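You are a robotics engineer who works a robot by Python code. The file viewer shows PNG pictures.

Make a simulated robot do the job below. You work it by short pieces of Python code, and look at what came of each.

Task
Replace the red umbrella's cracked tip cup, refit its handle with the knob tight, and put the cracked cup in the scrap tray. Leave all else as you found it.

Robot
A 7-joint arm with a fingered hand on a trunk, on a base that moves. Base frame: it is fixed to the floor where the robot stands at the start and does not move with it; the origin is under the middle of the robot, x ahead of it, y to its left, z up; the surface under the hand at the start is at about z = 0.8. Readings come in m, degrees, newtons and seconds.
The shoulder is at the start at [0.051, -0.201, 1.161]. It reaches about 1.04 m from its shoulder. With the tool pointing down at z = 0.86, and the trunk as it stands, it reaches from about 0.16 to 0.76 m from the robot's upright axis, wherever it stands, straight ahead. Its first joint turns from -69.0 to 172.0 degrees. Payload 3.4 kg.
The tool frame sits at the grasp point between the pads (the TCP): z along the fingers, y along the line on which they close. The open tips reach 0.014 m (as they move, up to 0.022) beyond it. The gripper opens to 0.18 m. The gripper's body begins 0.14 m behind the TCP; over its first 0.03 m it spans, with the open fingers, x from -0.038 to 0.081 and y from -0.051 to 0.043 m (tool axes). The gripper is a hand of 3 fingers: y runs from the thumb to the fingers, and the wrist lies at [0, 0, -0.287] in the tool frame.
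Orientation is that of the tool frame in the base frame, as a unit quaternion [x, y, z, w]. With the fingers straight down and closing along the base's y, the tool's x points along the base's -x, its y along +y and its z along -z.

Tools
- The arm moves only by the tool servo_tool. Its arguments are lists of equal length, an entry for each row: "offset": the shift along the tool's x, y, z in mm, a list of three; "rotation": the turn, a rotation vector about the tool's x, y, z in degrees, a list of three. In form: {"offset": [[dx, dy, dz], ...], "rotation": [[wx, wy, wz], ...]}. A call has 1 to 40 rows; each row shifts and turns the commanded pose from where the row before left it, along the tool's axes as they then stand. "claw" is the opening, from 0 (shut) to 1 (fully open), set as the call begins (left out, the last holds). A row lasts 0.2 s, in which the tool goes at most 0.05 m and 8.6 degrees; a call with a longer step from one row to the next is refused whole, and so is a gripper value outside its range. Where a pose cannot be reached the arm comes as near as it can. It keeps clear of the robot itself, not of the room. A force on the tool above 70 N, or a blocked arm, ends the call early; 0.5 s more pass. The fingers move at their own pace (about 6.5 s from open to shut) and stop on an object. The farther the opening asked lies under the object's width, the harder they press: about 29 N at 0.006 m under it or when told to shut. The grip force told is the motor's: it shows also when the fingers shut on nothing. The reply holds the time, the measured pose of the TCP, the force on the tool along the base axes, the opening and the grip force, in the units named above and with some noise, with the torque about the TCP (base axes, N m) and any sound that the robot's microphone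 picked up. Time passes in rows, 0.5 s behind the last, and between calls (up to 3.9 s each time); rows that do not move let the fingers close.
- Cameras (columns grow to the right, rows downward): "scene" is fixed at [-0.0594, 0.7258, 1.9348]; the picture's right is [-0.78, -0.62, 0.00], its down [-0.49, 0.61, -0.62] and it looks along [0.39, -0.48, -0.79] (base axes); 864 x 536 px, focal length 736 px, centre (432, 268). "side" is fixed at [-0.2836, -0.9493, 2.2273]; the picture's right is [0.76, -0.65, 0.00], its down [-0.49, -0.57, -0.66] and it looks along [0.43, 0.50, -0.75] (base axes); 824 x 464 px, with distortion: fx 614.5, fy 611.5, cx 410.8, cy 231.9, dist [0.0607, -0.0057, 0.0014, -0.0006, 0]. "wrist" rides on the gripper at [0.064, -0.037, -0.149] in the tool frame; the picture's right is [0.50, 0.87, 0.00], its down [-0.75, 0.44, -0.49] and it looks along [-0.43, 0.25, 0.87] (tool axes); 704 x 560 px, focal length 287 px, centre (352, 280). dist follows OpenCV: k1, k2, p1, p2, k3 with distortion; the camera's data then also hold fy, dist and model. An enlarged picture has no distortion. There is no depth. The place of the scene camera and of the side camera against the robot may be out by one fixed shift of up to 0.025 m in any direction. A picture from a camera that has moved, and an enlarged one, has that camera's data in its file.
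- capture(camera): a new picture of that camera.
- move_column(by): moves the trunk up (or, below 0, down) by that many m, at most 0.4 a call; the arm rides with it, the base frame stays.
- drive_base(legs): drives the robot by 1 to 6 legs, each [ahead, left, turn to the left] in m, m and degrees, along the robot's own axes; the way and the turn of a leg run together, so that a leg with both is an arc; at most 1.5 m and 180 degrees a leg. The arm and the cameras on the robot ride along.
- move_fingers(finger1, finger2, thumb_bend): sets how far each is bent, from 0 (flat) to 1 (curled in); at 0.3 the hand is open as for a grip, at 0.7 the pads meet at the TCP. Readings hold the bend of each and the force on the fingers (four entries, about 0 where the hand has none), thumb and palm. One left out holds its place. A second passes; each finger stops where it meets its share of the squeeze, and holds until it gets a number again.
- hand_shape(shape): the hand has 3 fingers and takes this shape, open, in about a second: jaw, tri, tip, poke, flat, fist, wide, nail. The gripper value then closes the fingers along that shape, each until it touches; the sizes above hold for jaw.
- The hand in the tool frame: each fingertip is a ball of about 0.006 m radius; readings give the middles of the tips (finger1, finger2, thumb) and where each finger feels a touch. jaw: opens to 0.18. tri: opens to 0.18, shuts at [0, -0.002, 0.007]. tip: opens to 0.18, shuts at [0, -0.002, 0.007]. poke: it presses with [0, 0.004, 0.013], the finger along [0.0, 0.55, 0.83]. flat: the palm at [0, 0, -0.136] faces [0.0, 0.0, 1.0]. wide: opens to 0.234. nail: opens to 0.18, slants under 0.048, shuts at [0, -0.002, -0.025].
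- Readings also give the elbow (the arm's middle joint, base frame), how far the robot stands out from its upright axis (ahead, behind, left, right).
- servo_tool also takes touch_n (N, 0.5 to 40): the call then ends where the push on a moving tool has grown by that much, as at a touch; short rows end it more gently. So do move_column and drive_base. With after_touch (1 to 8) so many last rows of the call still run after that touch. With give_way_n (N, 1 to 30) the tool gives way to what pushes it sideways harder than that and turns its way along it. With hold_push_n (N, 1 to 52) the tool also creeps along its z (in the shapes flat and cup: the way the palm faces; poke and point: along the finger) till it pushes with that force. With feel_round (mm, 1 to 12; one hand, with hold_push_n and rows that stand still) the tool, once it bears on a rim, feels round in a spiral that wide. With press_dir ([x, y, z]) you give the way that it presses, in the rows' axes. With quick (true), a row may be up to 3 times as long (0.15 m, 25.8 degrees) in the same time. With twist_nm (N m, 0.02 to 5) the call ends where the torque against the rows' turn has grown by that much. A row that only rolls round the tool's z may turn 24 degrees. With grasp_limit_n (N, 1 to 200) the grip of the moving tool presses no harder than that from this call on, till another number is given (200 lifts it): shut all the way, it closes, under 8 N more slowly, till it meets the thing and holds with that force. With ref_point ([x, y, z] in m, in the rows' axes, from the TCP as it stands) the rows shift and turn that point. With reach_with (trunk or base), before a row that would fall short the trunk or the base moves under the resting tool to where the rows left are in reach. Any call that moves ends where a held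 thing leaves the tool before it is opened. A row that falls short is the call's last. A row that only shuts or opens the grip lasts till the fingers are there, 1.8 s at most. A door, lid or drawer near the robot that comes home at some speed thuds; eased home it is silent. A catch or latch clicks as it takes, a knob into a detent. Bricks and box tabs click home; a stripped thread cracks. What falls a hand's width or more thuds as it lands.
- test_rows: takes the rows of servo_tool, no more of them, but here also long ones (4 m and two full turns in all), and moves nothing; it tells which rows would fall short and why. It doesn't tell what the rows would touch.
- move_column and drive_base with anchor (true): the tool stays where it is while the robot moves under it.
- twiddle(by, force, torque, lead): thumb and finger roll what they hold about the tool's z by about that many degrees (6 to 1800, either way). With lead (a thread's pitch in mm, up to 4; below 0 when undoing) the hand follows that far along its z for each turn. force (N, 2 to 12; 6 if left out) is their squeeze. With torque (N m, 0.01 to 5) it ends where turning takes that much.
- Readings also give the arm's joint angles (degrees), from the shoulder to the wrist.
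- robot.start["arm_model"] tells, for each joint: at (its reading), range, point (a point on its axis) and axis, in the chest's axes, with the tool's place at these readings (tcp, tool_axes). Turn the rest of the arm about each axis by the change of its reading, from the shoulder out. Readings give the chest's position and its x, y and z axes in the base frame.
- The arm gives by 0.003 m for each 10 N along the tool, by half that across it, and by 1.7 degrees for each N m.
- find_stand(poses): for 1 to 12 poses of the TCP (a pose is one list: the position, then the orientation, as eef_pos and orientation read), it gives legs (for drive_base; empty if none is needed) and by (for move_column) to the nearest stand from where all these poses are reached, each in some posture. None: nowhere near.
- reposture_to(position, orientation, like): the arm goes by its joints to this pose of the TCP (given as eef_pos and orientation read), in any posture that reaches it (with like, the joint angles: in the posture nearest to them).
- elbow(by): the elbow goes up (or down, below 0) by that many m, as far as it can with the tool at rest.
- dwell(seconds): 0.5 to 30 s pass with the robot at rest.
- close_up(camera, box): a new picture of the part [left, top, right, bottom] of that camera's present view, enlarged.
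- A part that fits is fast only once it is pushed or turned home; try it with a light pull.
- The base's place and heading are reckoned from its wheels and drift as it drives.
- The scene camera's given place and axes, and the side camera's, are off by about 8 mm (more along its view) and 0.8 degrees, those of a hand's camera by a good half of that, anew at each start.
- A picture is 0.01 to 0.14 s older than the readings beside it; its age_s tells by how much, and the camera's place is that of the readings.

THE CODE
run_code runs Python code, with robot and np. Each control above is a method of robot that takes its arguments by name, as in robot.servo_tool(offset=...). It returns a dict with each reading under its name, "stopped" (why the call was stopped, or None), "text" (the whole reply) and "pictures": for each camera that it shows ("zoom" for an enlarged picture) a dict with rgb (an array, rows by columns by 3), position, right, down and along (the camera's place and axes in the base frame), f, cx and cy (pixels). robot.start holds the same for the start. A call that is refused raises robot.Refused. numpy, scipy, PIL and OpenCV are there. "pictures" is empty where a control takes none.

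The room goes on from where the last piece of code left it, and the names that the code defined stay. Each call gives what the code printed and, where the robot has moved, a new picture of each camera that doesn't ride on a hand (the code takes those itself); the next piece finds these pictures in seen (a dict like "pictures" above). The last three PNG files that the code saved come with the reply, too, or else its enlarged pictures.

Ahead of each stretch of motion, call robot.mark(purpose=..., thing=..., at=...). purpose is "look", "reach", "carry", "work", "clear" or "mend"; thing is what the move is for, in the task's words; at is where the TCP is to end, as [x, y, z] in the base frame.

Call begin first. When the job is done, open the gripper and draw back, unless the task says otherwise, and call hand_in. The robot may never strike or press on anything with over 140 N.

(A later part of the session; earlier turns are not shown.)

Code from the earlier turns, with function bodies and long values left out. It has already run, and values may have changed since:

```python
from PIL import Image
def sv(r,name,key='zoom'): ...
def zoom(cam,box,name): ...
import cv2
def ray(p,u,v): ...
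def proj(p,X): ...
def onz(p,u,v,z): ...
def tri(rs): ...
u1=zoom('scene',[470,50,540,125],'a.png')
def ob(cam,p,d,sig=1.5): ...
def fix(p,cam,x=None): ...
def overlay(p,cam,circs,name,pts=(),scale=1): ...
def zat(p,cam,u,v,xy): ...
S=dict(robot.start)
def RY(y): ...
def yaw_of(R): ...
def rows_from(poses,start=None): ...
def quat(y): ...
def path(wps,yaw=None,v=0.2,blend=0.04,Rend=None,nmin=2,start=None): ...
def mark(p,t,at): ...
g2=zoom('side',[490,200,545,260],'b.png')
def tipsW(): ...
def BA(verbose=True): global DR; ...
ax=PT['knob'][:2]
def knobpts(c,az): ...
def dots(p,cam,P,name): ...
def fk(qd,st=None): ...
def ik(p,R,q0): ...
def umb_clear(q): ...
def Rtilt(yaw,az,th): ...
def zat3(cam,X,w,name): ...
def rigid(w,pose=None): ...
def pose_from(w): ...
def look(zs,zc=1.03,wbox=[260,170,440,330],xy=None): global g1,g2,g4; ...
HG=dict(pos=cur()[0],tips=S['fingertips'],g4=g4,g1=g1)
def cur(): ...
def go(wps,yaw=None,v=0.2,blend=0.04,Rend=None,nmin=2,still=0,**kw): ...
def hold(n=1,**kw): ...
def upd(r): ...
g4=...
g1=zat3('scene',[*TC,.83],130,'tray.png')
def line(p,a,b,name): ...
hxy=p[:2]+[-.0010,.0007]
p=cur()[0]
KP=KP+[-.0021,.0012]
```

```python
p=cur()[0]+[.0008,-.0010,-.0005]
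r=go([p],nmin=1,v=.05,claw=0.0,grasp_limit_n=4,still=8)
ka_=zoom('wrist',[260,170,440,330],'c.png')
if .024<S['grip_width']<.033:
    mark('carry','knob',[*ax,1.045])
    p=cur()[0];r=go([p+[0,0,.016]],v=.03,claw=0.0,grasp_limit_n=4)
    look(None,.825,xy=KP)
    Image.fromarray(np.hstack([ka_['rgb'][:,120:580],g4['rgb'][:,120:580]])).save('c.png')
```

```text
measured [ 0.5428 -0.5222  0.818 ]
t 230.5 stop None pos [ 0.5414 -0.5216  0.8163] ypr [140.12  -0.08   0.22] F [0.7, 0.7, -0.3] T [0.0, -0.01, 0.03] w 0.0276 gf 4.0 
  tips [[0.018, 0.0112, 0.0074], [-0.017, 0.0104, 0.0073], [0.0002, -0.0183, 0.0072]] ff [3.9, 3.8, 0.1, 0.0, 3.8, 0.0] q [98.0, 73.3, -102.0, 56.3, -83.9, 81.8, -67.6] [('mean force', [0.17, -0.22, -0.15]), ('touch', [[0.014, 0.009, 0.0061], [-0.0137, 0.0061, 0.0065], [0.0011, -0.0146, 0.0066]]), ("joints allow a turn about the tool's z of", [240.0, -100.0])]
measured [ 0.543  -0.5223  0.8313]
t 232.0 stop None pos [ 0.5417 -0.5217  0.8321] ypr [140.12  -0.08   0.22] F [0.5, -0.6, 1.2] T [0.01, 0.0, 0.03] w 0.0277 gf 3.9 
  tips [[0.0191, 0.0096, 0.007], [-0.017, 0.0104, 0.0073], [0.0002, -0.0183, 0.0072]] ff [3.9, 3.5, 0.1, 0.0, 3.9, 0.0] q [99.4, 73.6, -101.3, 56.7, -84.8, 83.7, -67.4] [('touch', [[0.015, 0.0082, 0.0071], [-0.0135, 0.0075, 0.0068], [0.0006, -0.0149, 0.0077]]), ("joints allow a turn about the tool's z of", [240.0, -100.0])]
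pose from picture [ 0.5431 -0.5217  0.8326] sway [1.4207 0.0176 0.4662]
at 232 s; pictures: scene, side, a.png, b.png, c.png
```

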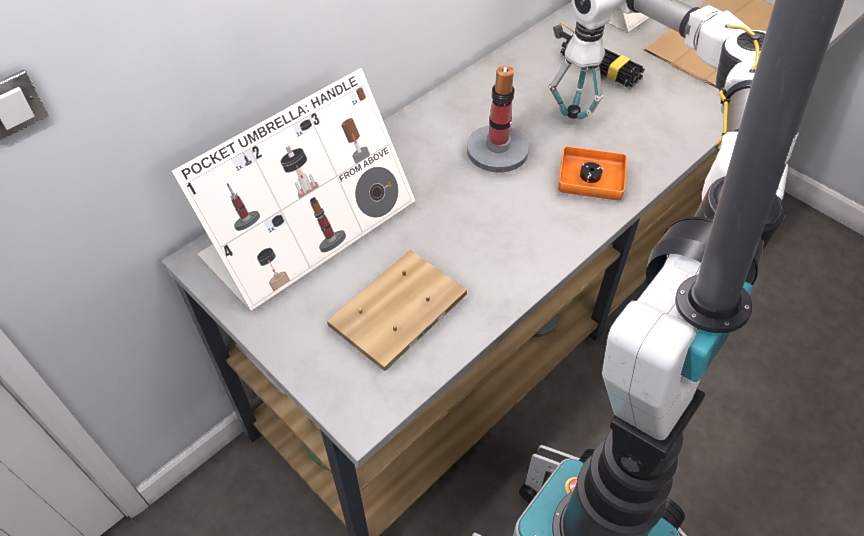

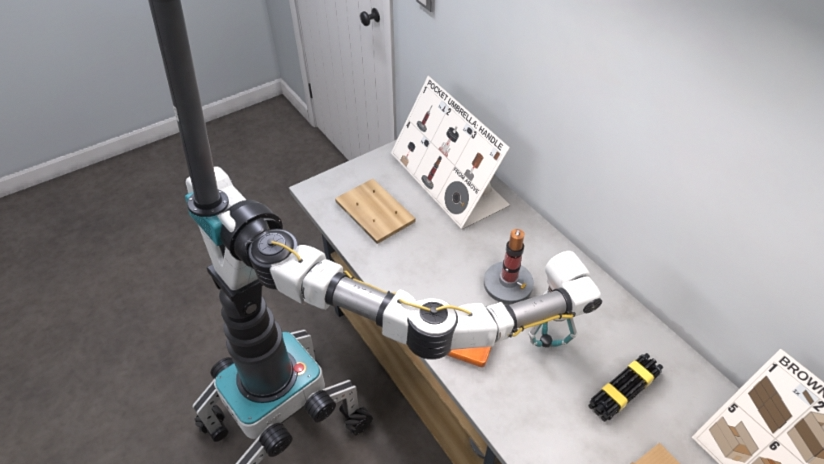

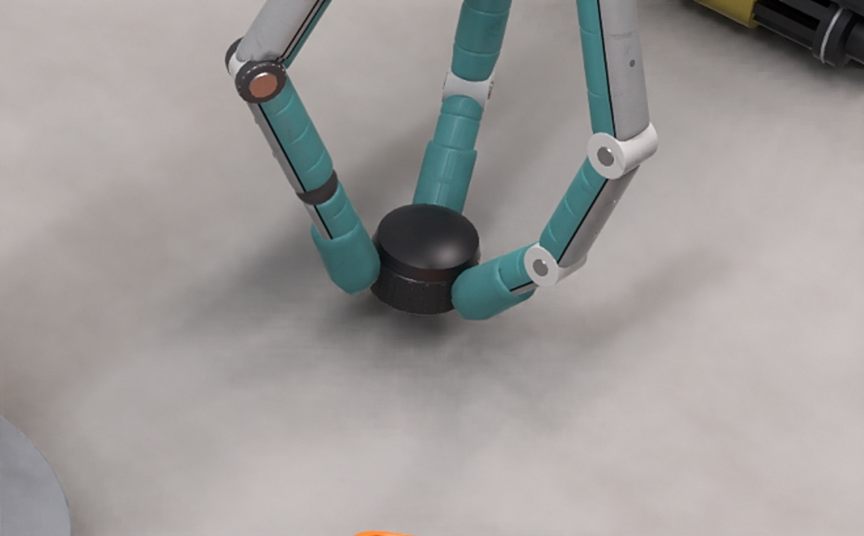

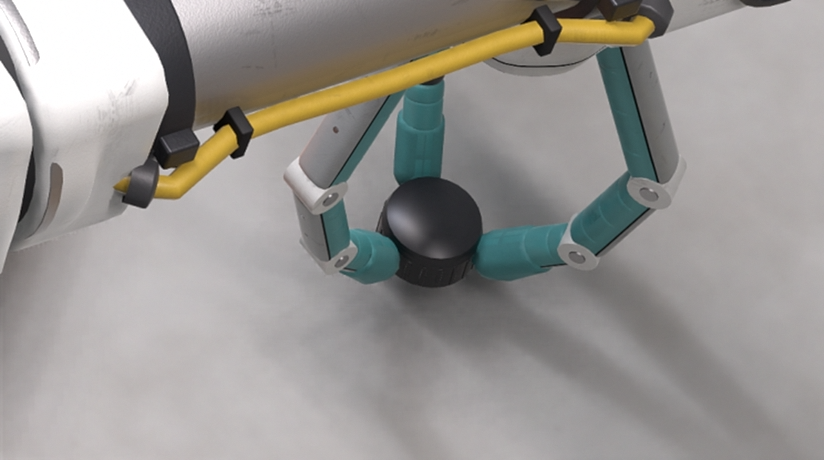

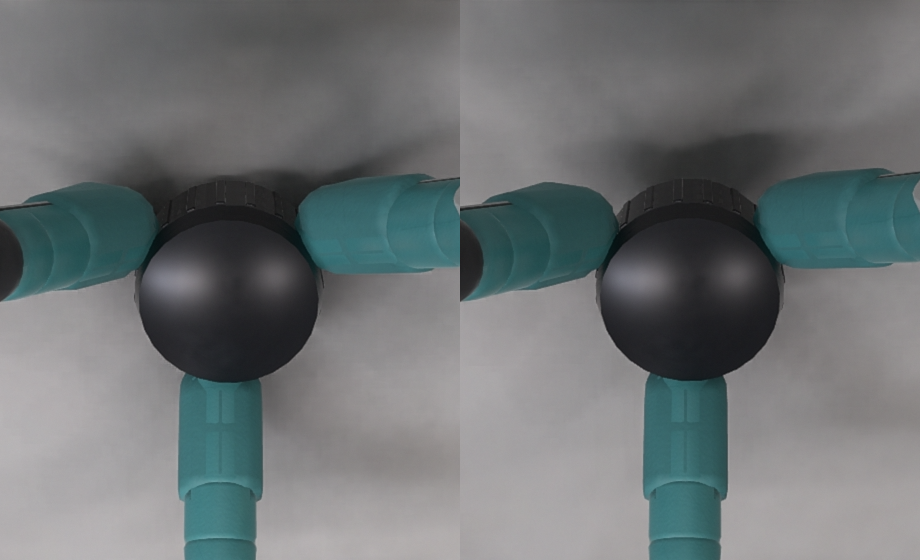

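```python
p=cur()[0];kxy=np.array([.6142,-.3222])
r=go([[p[0],p[1],1.06],[*kxy,1.085],[*kxy,1.056]],140,v=.12,blend=[.12,.025],claw=0.0,grasp_limit_n=4,still=4)
look(None,1.04)
line(g1,(414.5,470),(426.5,335),'a.png');line(g2,(387.5,360),(405,270),'b.png')
```

```text
measured [ 0.6129 -0.3217  1.0567]
t 238.3 stop None pos [ 0.6138 -0.322   1.0562] ypr [140.12  -0.08   0.22] F [-0.1, 0.4, -0.4] T [0.02, 0.0, 0.0] w 0.0269 gf 3.9 
  tips [[0.0179, 0.0091, 0.0069], [-0.017, 0.0104, 0.0073], [0.0002, -0.0183, 0.0072]] ff [3.7, 3.5, 0.1, 0.0, 3.7, 0.0] q [117.4, 56.5, -95.2, 62.6, -85.4, 106.5, -43.8] [('mean force', [-0.2, 0.11, -0.25]), ('touch', [[0.0142, 0.0083, 0.0074], [-0.0139, 0.0075, 0.0072], [0.0009, -0.0153, 0.0072]]), ("joints allow a turn about the tool's z of", [210.0, -120.0])]
pose from picture [ 0.614  -0.3205  1.0554] sway [ 0.262   1.5808 -0.8538]
at 238 s; pictures: scene, side, c.png, a.png, b.png
```

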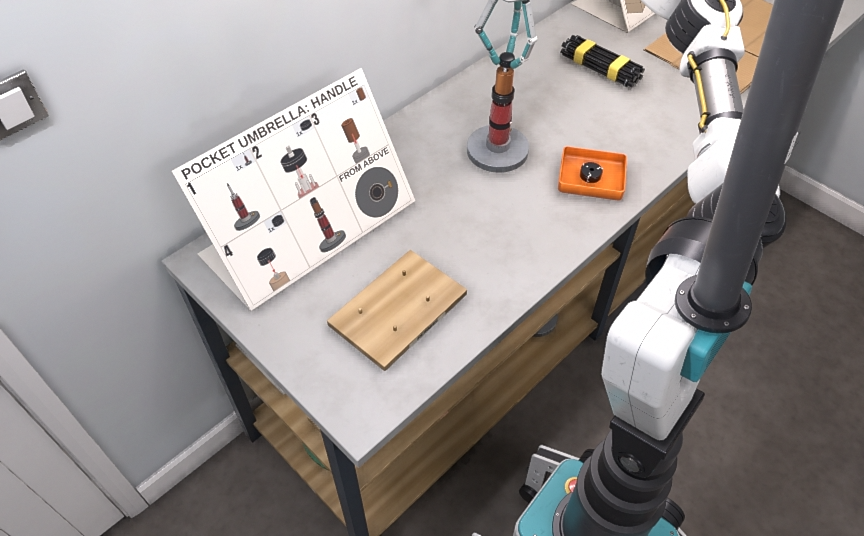

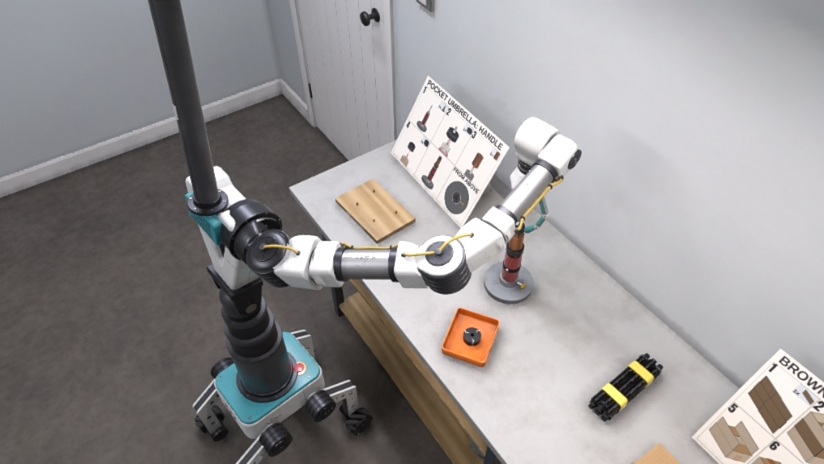

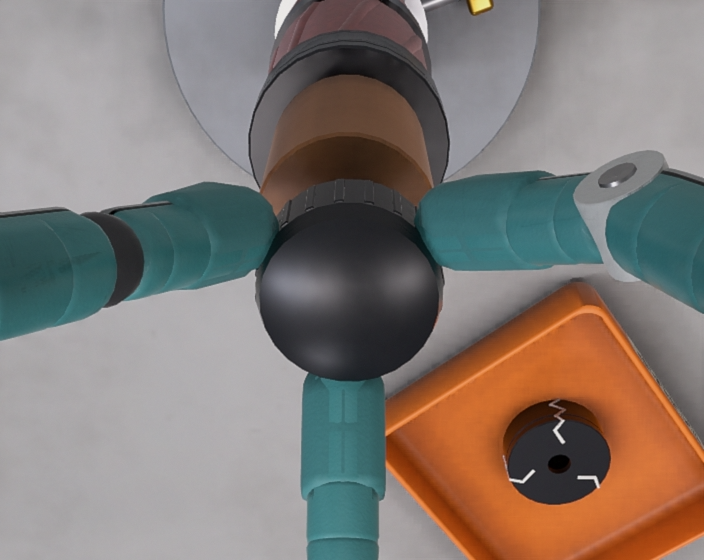

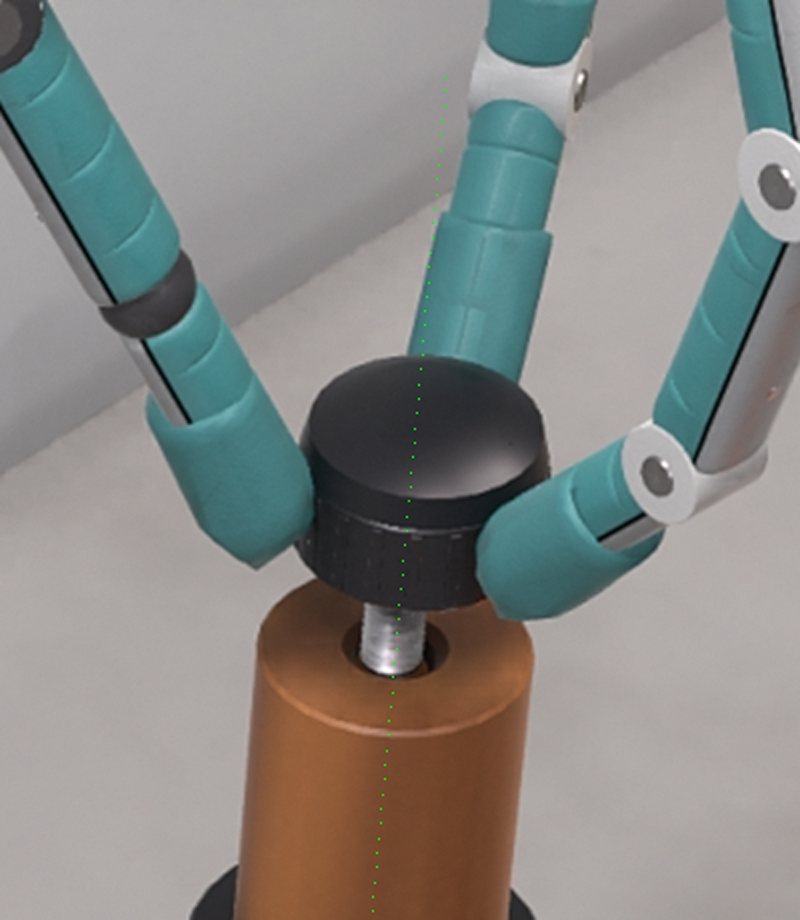

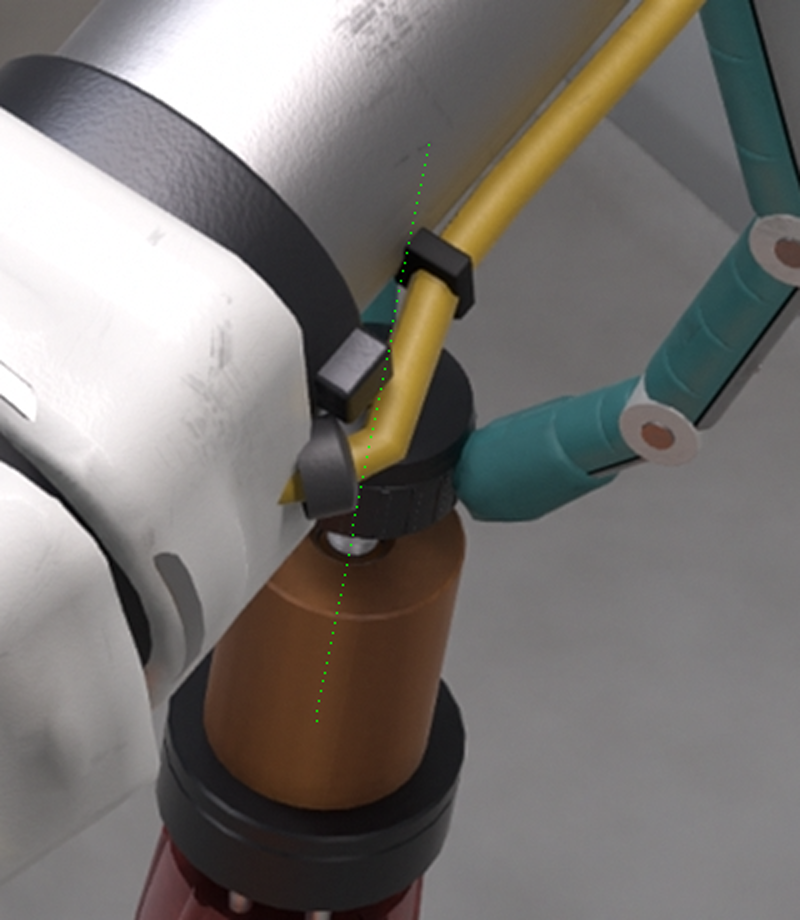

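```python
p=cur()[0];kxy=p[:2]+[.0013,.0004]
mark('carry','knob',[*kxy,1.043])
r=go([[*kxy,1.053],[*kxy,1.0405]],v=.009,blend=.002,claw=0.0,grasp_limit_n=4,touch_n=2,still=2)
look(None,1.04)
line(g1,(414.5,470),(426.5,335),'a.png');line(g2,(387.5,360),(405,270),'b.png')
```

```text
measured [ 0.6148 -0.3219  1.0446]
t 241.3 stop stopped in row 12: the force on the tool changed by as much as was asked; the commanded pose now lies on the row's line, as far along as the tool got pos [ 0.6148 -0.3219  1.0446] ypr [140.12  -0.08   0.22] F [-0.4, -0.6, -0.5] T [0.01, 0.01, -0.03] w 0.0268 gf 4.0 
  tips [[0.0184, 0.0108, 0.0072], [-0.017, 0.0104, 0.0073], [0.0005, -0.0197, 0.0064]] ff [3.7, 3.3, 0.0, 0.1, 3.5, 0.1] q [116.2, 56.8, -95.2, 63.2, -85.5, 105.4, -43.6] [('touch', [[0.0139, 0.0073, 0.0072], [-0.013, 0.0071, 0.007], [0.001, -0.0146, 0.0071]]), ("joints allow a turn about the tool's z of", [210.0, -120.0]), ('stopped in row 12', "the force on the tool changed by as much as was asked; the commanded pose now lies on the row's line, as far along as the tool got")]
pose from picture [ 0.6168 -0.3211  1.0458] sway [1.9738 0.8304 1.1832]
at 241 s; pictures: scene, side, c.png, a.png, b.png
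```

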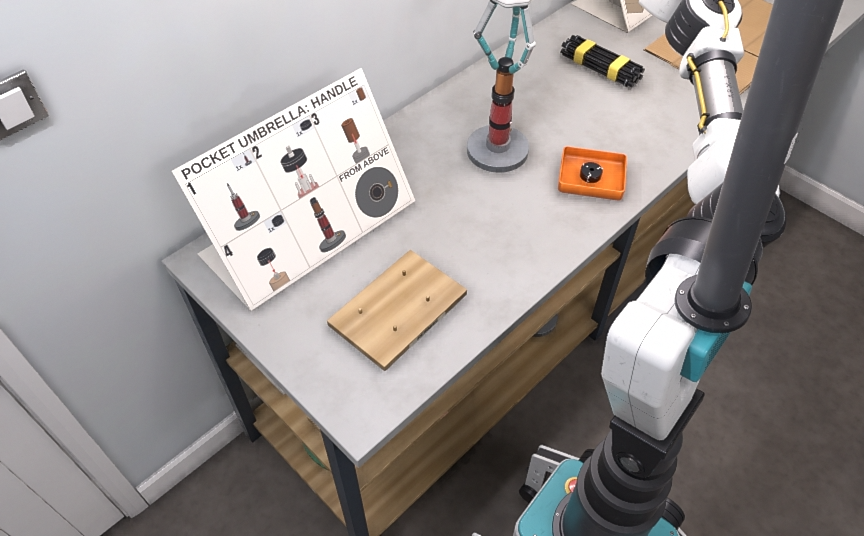

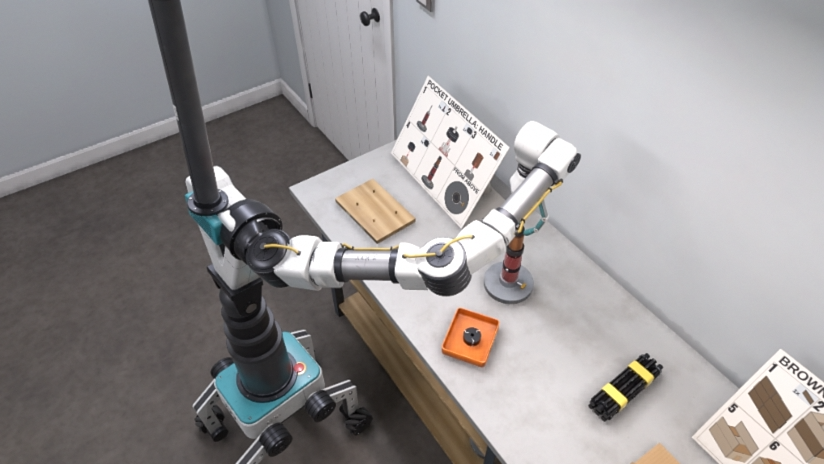

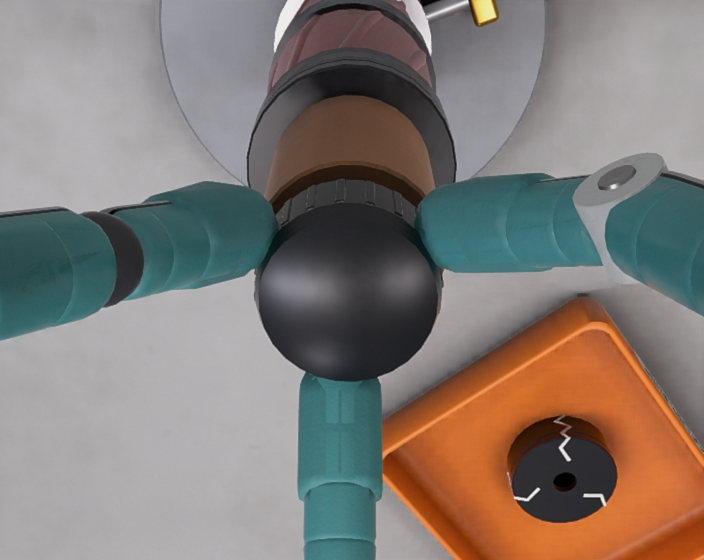

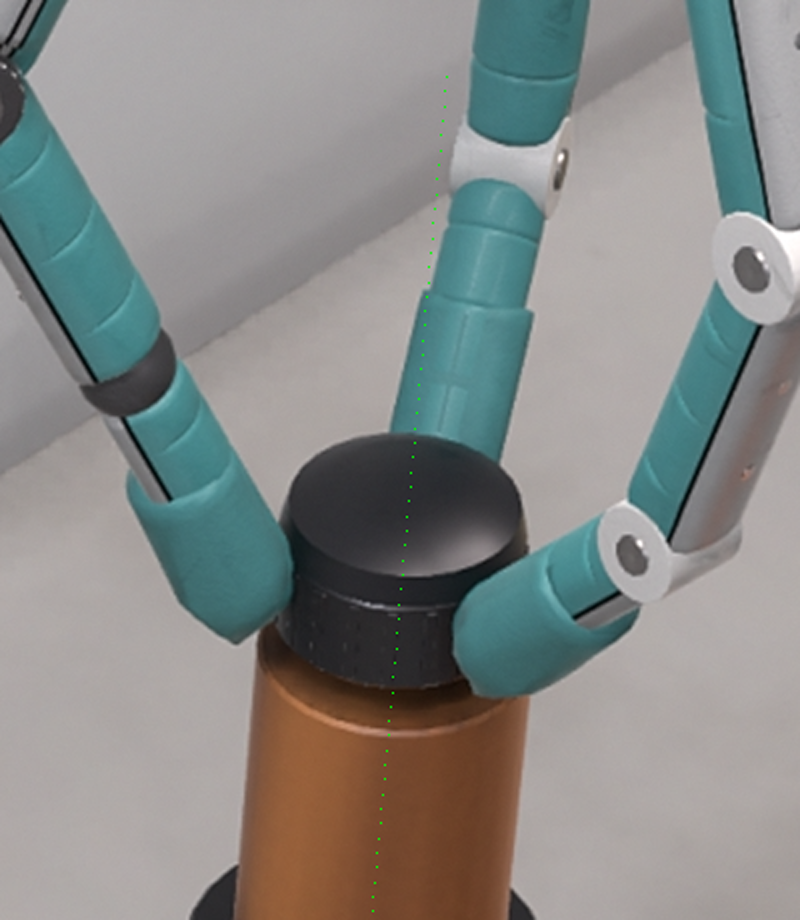

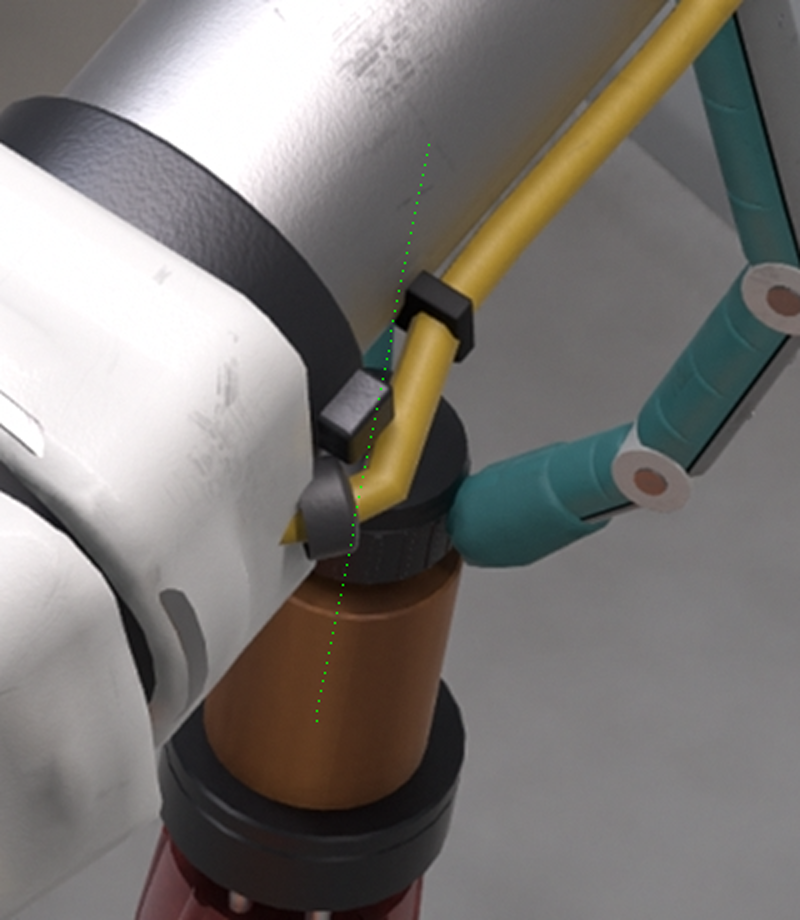

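```python
mark('work','knob',[*kxy,1.043])
angs=[5,10]+[15]*11+[10,5]
r=upd(robot.servo_tool(offset=[[0,0,0]]*len(angs),rotation=[[0,0,a] for a in angs],claw=0.0,grasp_limit_n=4,hold_push_n=2,ref_point=[.0005,.0009,0.]))
look(None,1.04)
line(g1,(414.5,470),(426.5,335),'a.png');line(g2,(387.5,360),(405,270),'b.png')
```

```text
t 244.9 stop None pos [ 0.6155 -0.3229  1.0435] ypr [-55.03   0.1    0.31] F [0.4, 0.1, 0.6] T [0.0, -0.01, 0.02] w 0.0272 gf 3.7 
  tips [[0.0185, 0.0095, 0.0079], [-0.0184, 0.0098, 0.0064], [0.0, -0.0188, 0.0061]] ff [3.5, 4.1, 0.1, 0.0, 4.2, 0.1] q [114.0, 57.0, -91.4, 63.2, -87.6, 106.6, 151.5] [('touch', [[0.0143, 0.0082, 0.0073], [-0.0138, 0.0069, 0.0074], [-0.0004, -0.0157, 0.0071]]), ("joints allow a turn about the tool's z of", [20.0, -320.0])]
pose from picture [ 0.6148 -0.3217  1.0441] sway [-0.6504  1.1517  0.6281]
at 245 s; pictures: scene, side, c.png, a.png, b.png
```

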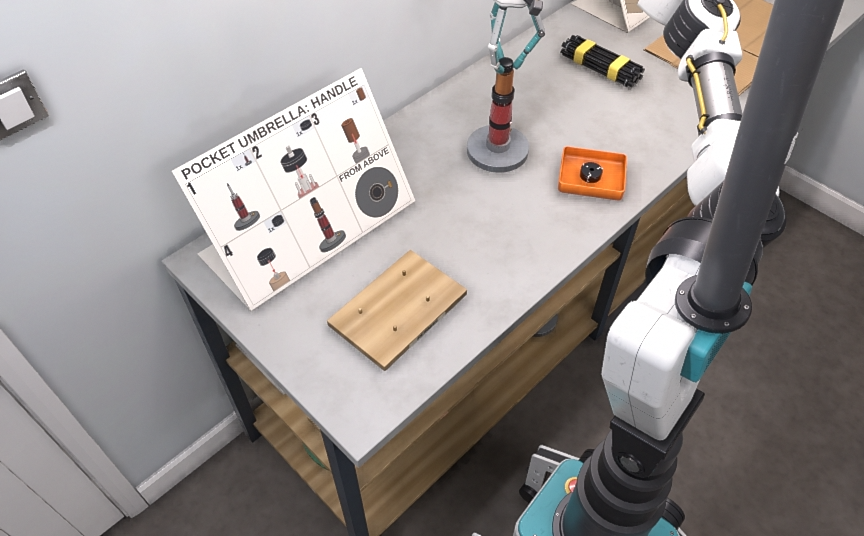

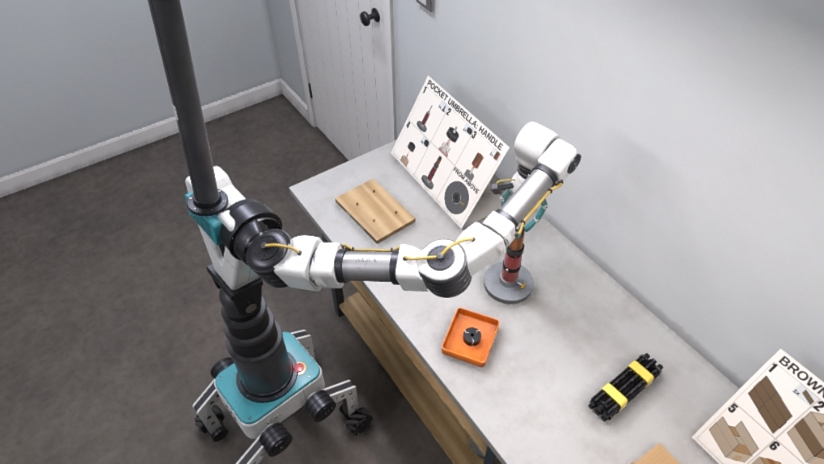

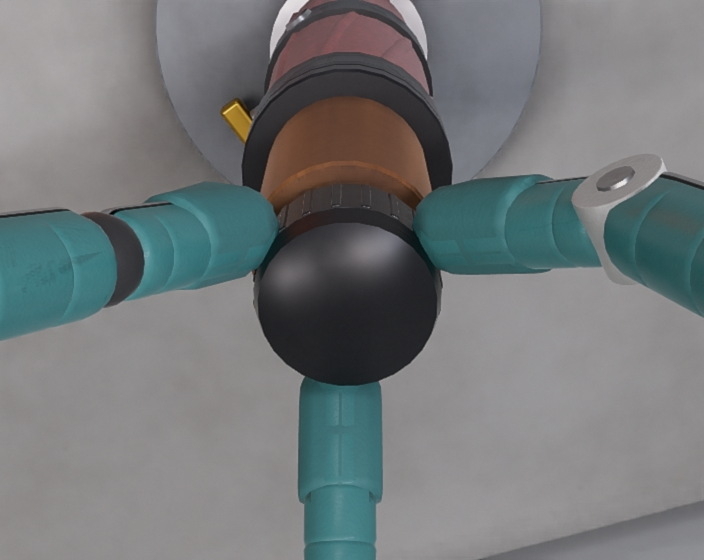

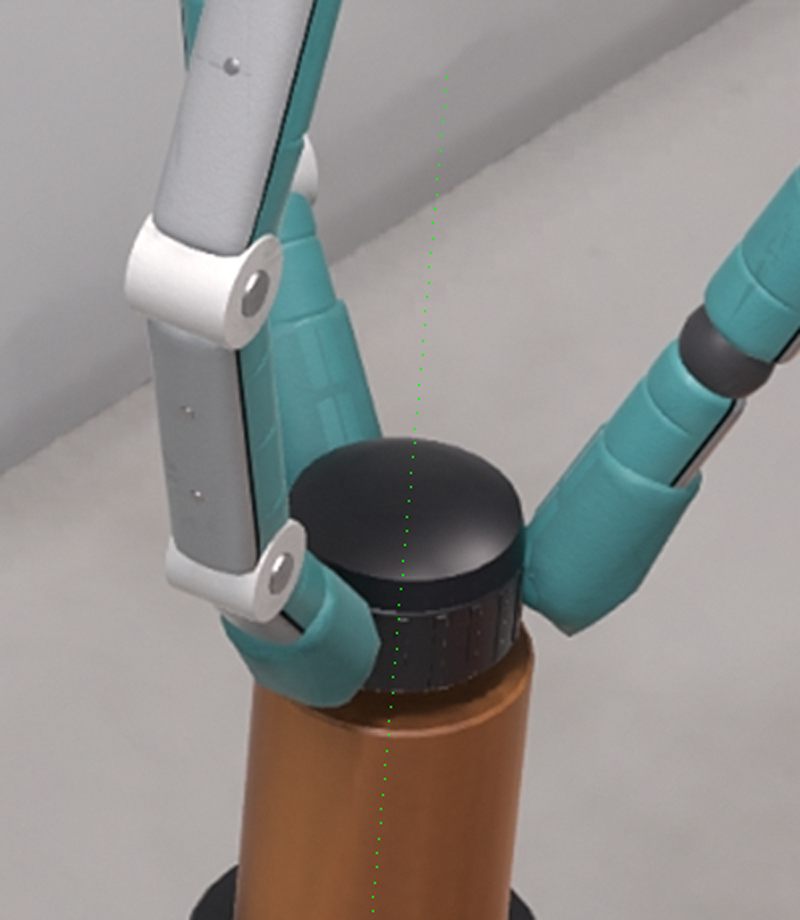

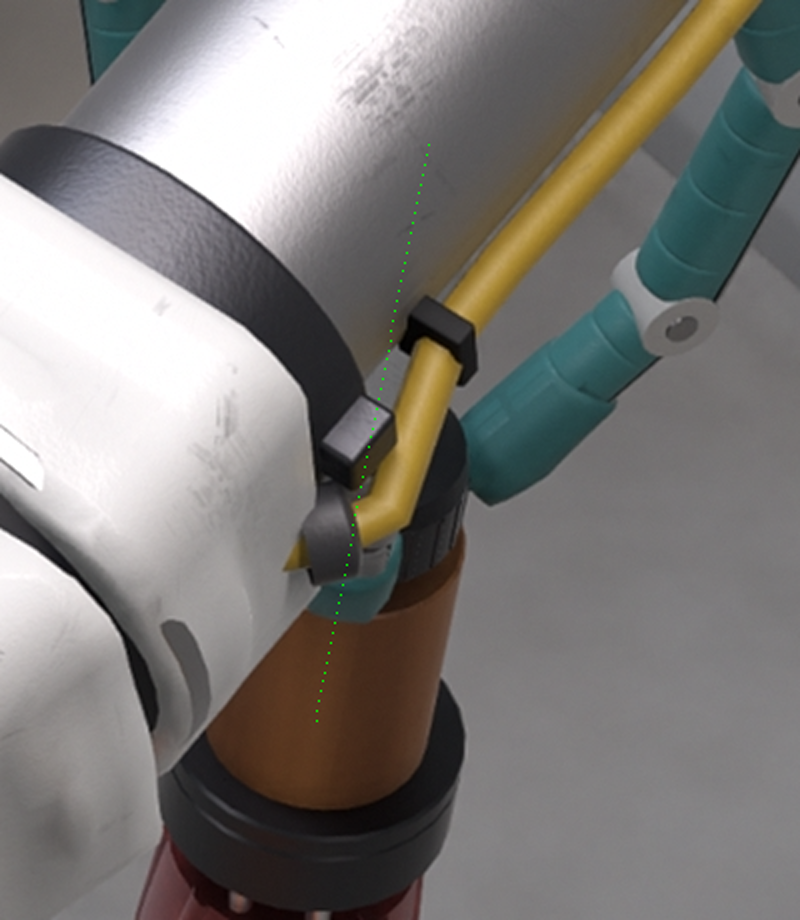

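```python
mark('work','knob',[*kxy,1.039])
r=upd(robot.twiddle(by=1800,force=6,torque=0.12,lead=1.25));print(r['text'][-200:])
look(None,1.04)
line(g1,(414.5,470),(426.5,335),'a.png');zoom('side',[470,215,560,310],'b.png');
```

```text
t 303.3 stop None pos [ 0.6153 -0.3235  1.0379] ypr [-55.95  -0.07   0.87] F [-0.3, -0.5, -0.6] T [0.01, -0.04, 0.0] w 0.0387 gf 0.1 
  tips [[0.0235, 0.0128, 0.007], [-0.022, 0.0125, 0.0082], [0.0003, -0.0264, 0.0066]] ff [0.0, 0.0, 0.0, 0.0, 0.0, 0.0] q [97.8, 55.7, -63.2, 63.5, -102.0, 115.4, 151.4] [('mean force', [0.0, -0.07, -0.25]), ('fingers rolled', 900.0), ('strokes', 8)]
ds out: [0.683, 0.256, 0.257, 0.591]
chest position: [0.0352, 0.1102, 1.1619]
chest axes: [[0.9943, 0.001, -0.1068], [-0.0004, 1.0, 0.0057], [0.1068, -0.0056, 0.9943]]
fingers rolled: 900.0
strokes: 8
pose from picture [ 0.6145 -0.3223  1.0385] sway [-0.7791  1.2042  0.5879]
at 303 s; pictures: scene, side, c.png, a.png, b.png
```

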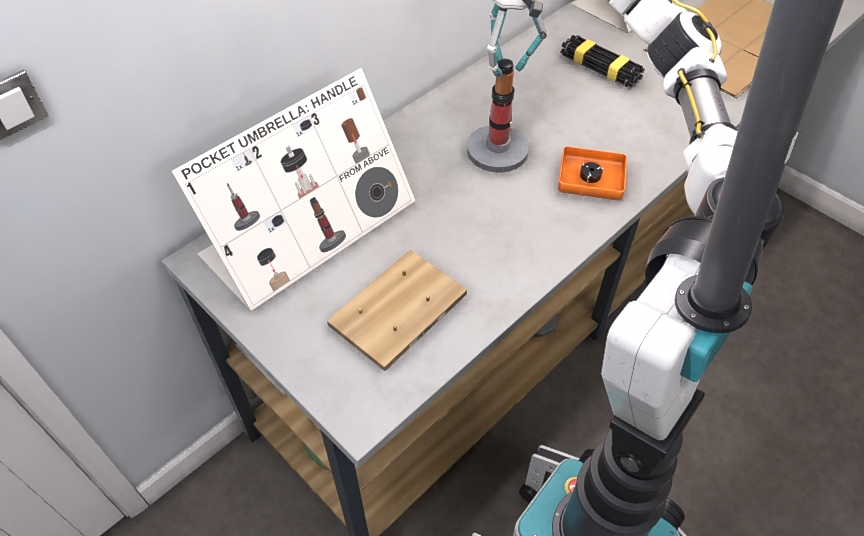

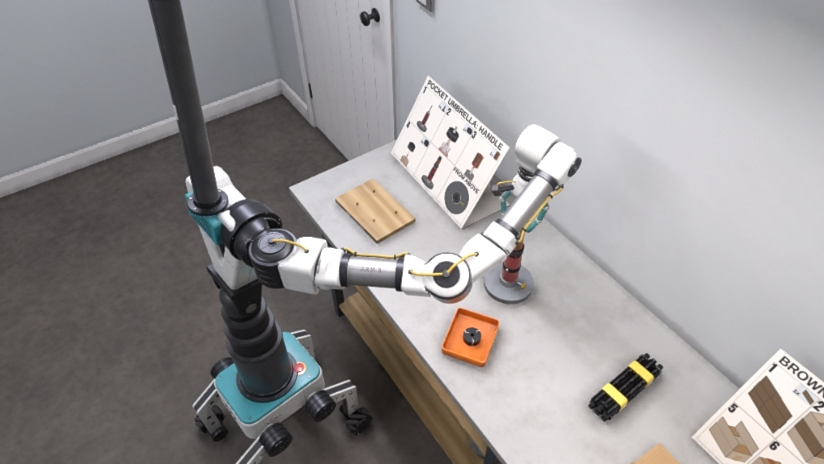

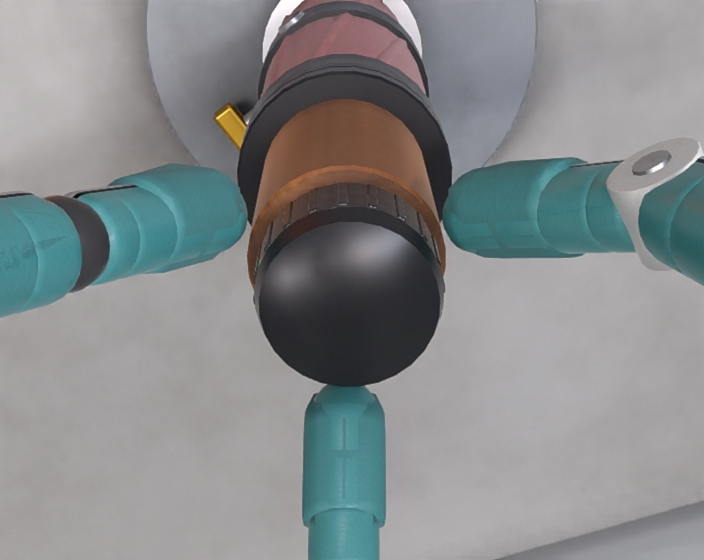

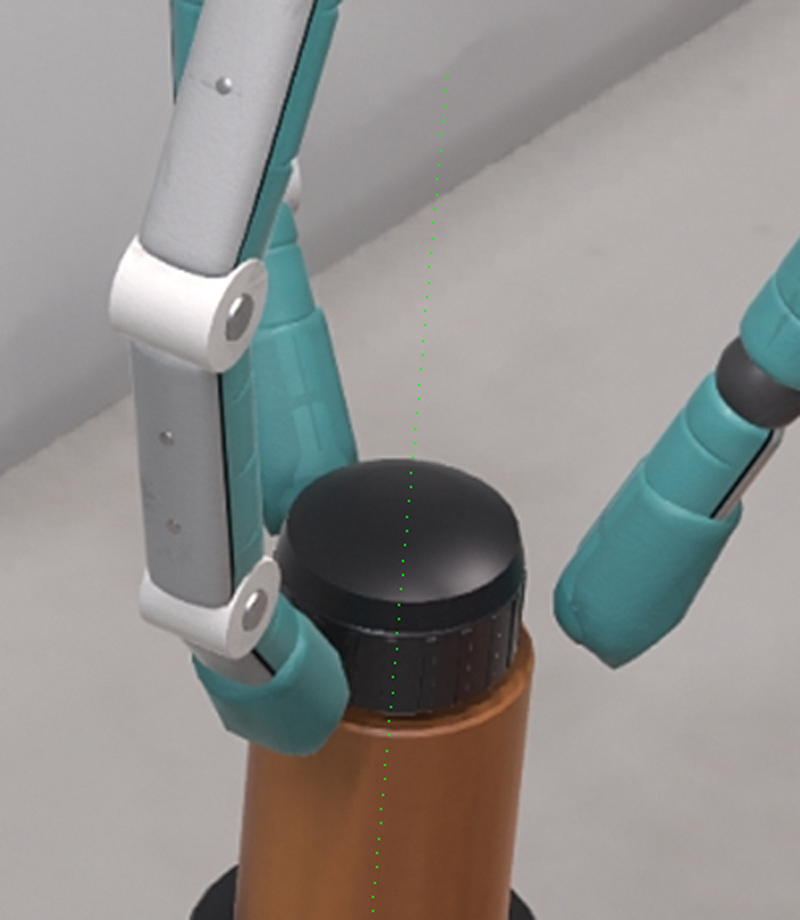

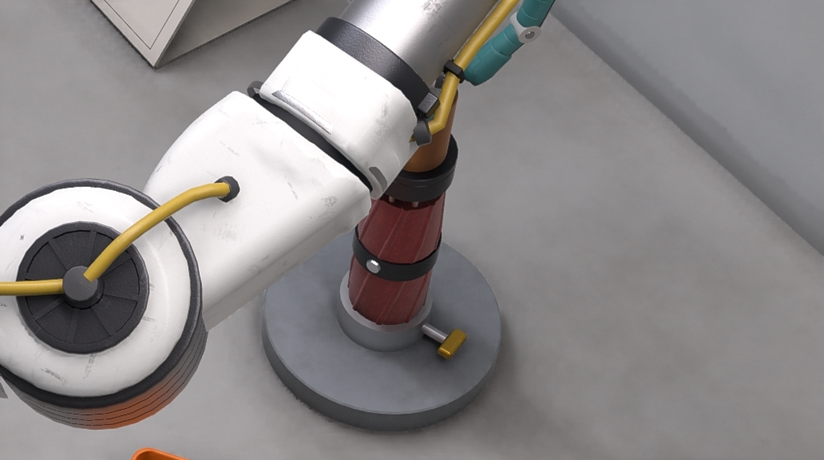

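```python
def cmpknob():
    n=zoom('scene',[470,50,540,125],'a.png')
    def topedge(p):
        g=p['rgb'][45:85,430:446].astype(float).mean((1,2));mid=(g[:4].mean()+g[-4:].mean())/2
        i=np.argmax(g<mid);return 45+i-1+(g[i-1]-mid)/(g[i-1]-g[i])
    print('knob above its first height, mm:',(topedge(u1)-topedge(n))/2.9)
    Image.fromarray(cv2.resize(np.hstack([u1['rgb'][30:230,340:540],n['rgb'][30:230,340:540]]),None,fx=3,fy=3,interpolation=cv2.INTER_CUBIC)).save('a.png')
cmpknob();print(S['elbow'])
print(robot.test_rows(offset=[[0,0,0]]*14,rotation=[[0,0,-21]]*14)['text'])
```

```text
knob above its first height, mm: 1.0984603927941634
[0.2932, -0.385, 1.1825]
every row is in reach
fingertips at the last pose, as now bent (base frame): [[0.638, -0.311, 1.032], [0.614, -0.349, 1.03], [0.593, -0.309, 1.032]]
at 303 s; pictures: scene, side, a.png
```

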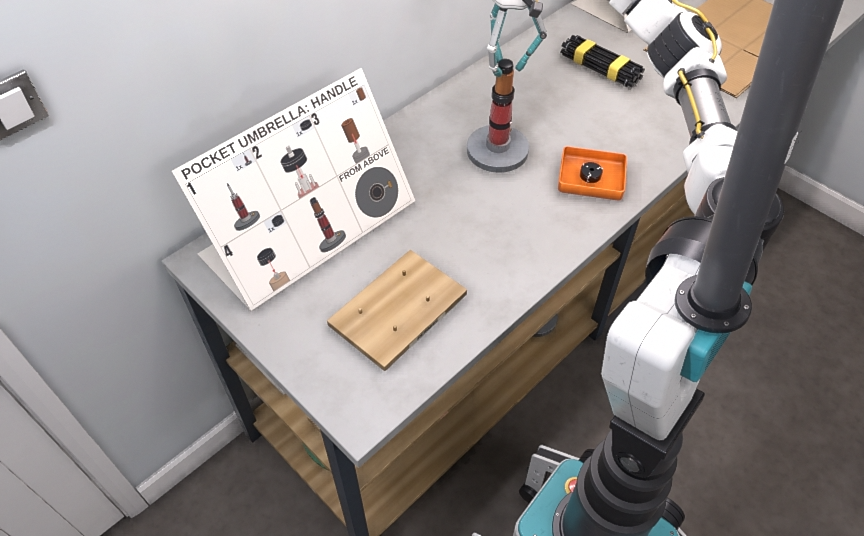

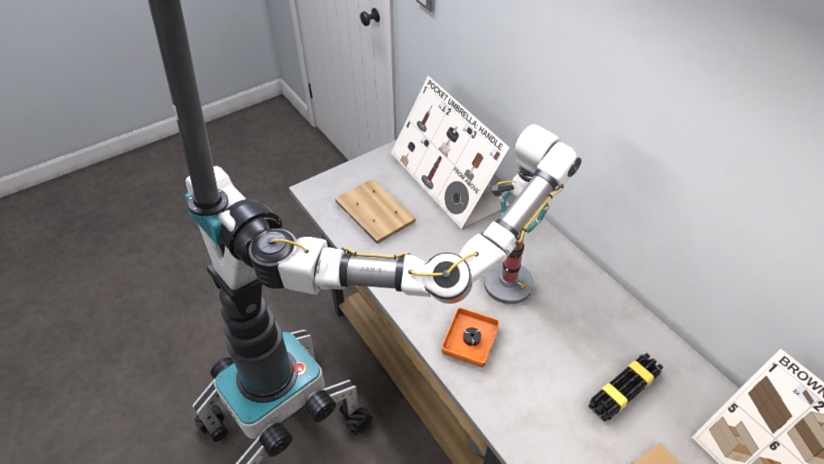

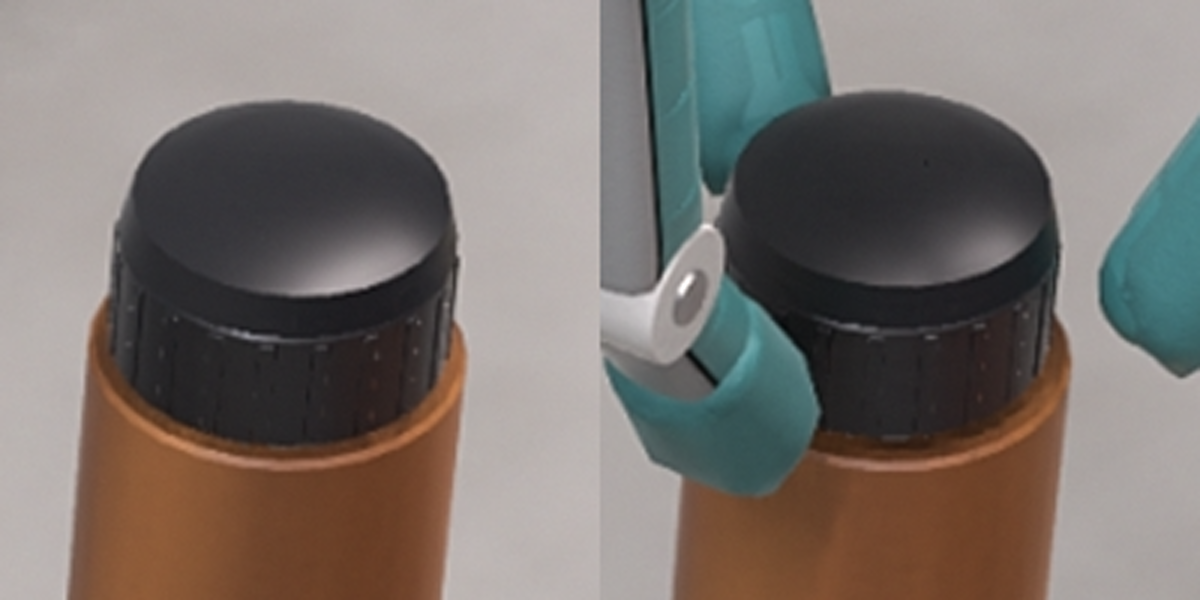

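```python
def turn(total,step,dz=0.,still=0,**kw):
    n=int(np.ceil(abs(total)/step))+1;w=np.ones(n);w[0]=w[-1]=.5;w/=w.sum()
    return upd(robot.servo_tool(offset=[[0,0,float(dz*a)] for a in w]+[[0,0,0]]*still,rotation=[[0,0,float(total*a)] for a in w]+[[0,0,0]]*still,**kw))
mark('work','knob',[*kxy,1.039])
rows=dict(offset=[[0,0,-2.0]]+[[0,0,0]]*12,rotation=[[0,0,-8]]+[[0,0,-22]]*11+[[0,0,-10]])
r=upd(robot.servo_tool(**rows,claw=.22,grasp_limit_n=6))
r=hold(1,claw=0.0,grasp_limit_n=6)
if not r['stopped'] and S['grip_width']<.032:
    rows=dict(offset=[[0,0,.5]]+[[0,0,0]]*13+[[0,0,.4]],rotation=[[0,0,8]]+[[0,0,18.7]]*13+[[0,0,8]])
    r=upd(robot.servo_tool(**rows,claw=0.0,grasp_limit_n=6,twist_nm=.14))
look(None,1.04);cmpknob()
```

```text
t 306.5 stop None pos [ 0.6142 -0.3237  1.04  ] ypr [-155.76   -0.03    0.94] F [0.8, 0.4, -0.7] T [0.0, 0.01, 0.01] w 0.0388 gf 0.0 
  tips [[0.0235, 0.0128, 0.007], [-0.022, 0.0125, 0.0082], [0.0003, -0.0264, 0.0066]] ff [0.1, 0.1, 0.1, 0.0, 0.0, 0.0] q [106.2, 57.1, -78.3, 63.3, -93.7, 110.4, -107.9] [("joints allow a turn about the tool's z of", [280.0, -60.0])]
measured [ 0.614  -0.3235  1.0398]
t 307.6 stop None pos [ 0.6141 -0.3236  1.0399] ypr [-155.87   -0.03    0.94] F [-1.4, -0.5, 0.6] T [-0.02, 0.01, -0.02] w 0.0266 gf 4.1 
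  tips [[0.0183, 0.0105, 0.0069], [-0.016, 0.0085, 0.0072], [0.0005, -0.0203, 0.0074]] ff [3.9, 4.1, 0.0, 0.0, 5.5, 0.0] q [106.2, 57.1, -78.3, 63.4, -93.7, 110.4, -107.8] [('mean force', [-0.14, 0.14, 0.21]), ('touch', [[0.0151, 0.008, 0.007], [-0.0125, 0.0082, 0.0074], [0.0019, -0.0151, 0.0073]]), ("joints allow a turn about the tool's z of", [280.0, -60.0])]
t 311.2 stop None pos [ 0.6149 -0.3244  1.0384] ypr [-55.28  -0.27   0.51] F [3.6, -0.5, 0.2] T [-0.01, -0.03, 0.03] w 0.028 gf 6.3 
  tips [[0.0183, 0.0105, 0.0069], [-0.0159, 0.0101, 0.0066], [0.0002, -0.0192, 0.0071]] ff [5.5, 6.2, 0.1, 0.1, 5.6, 0.1] q [103.9, 56.9, -74.1, 63.9, -96.1, 111.7, 151.6] [('touch', [[0.0146, 0.008, 0.0072], [-0.0119, 0.0081, 0.0068], [0.0008, -0.0147, 0.0073]]), ("joints allow a turn about the tool's z of", [20.0, -320.0])]
pose from picture [ 0.6152 -0.3221  1.0389] sway [0.3348 2.2583 0.4632]
knob above its first height, mm: 0.1913853826654637
at 311 s; pictures: scene, side, b.png, c.png, a.png
```

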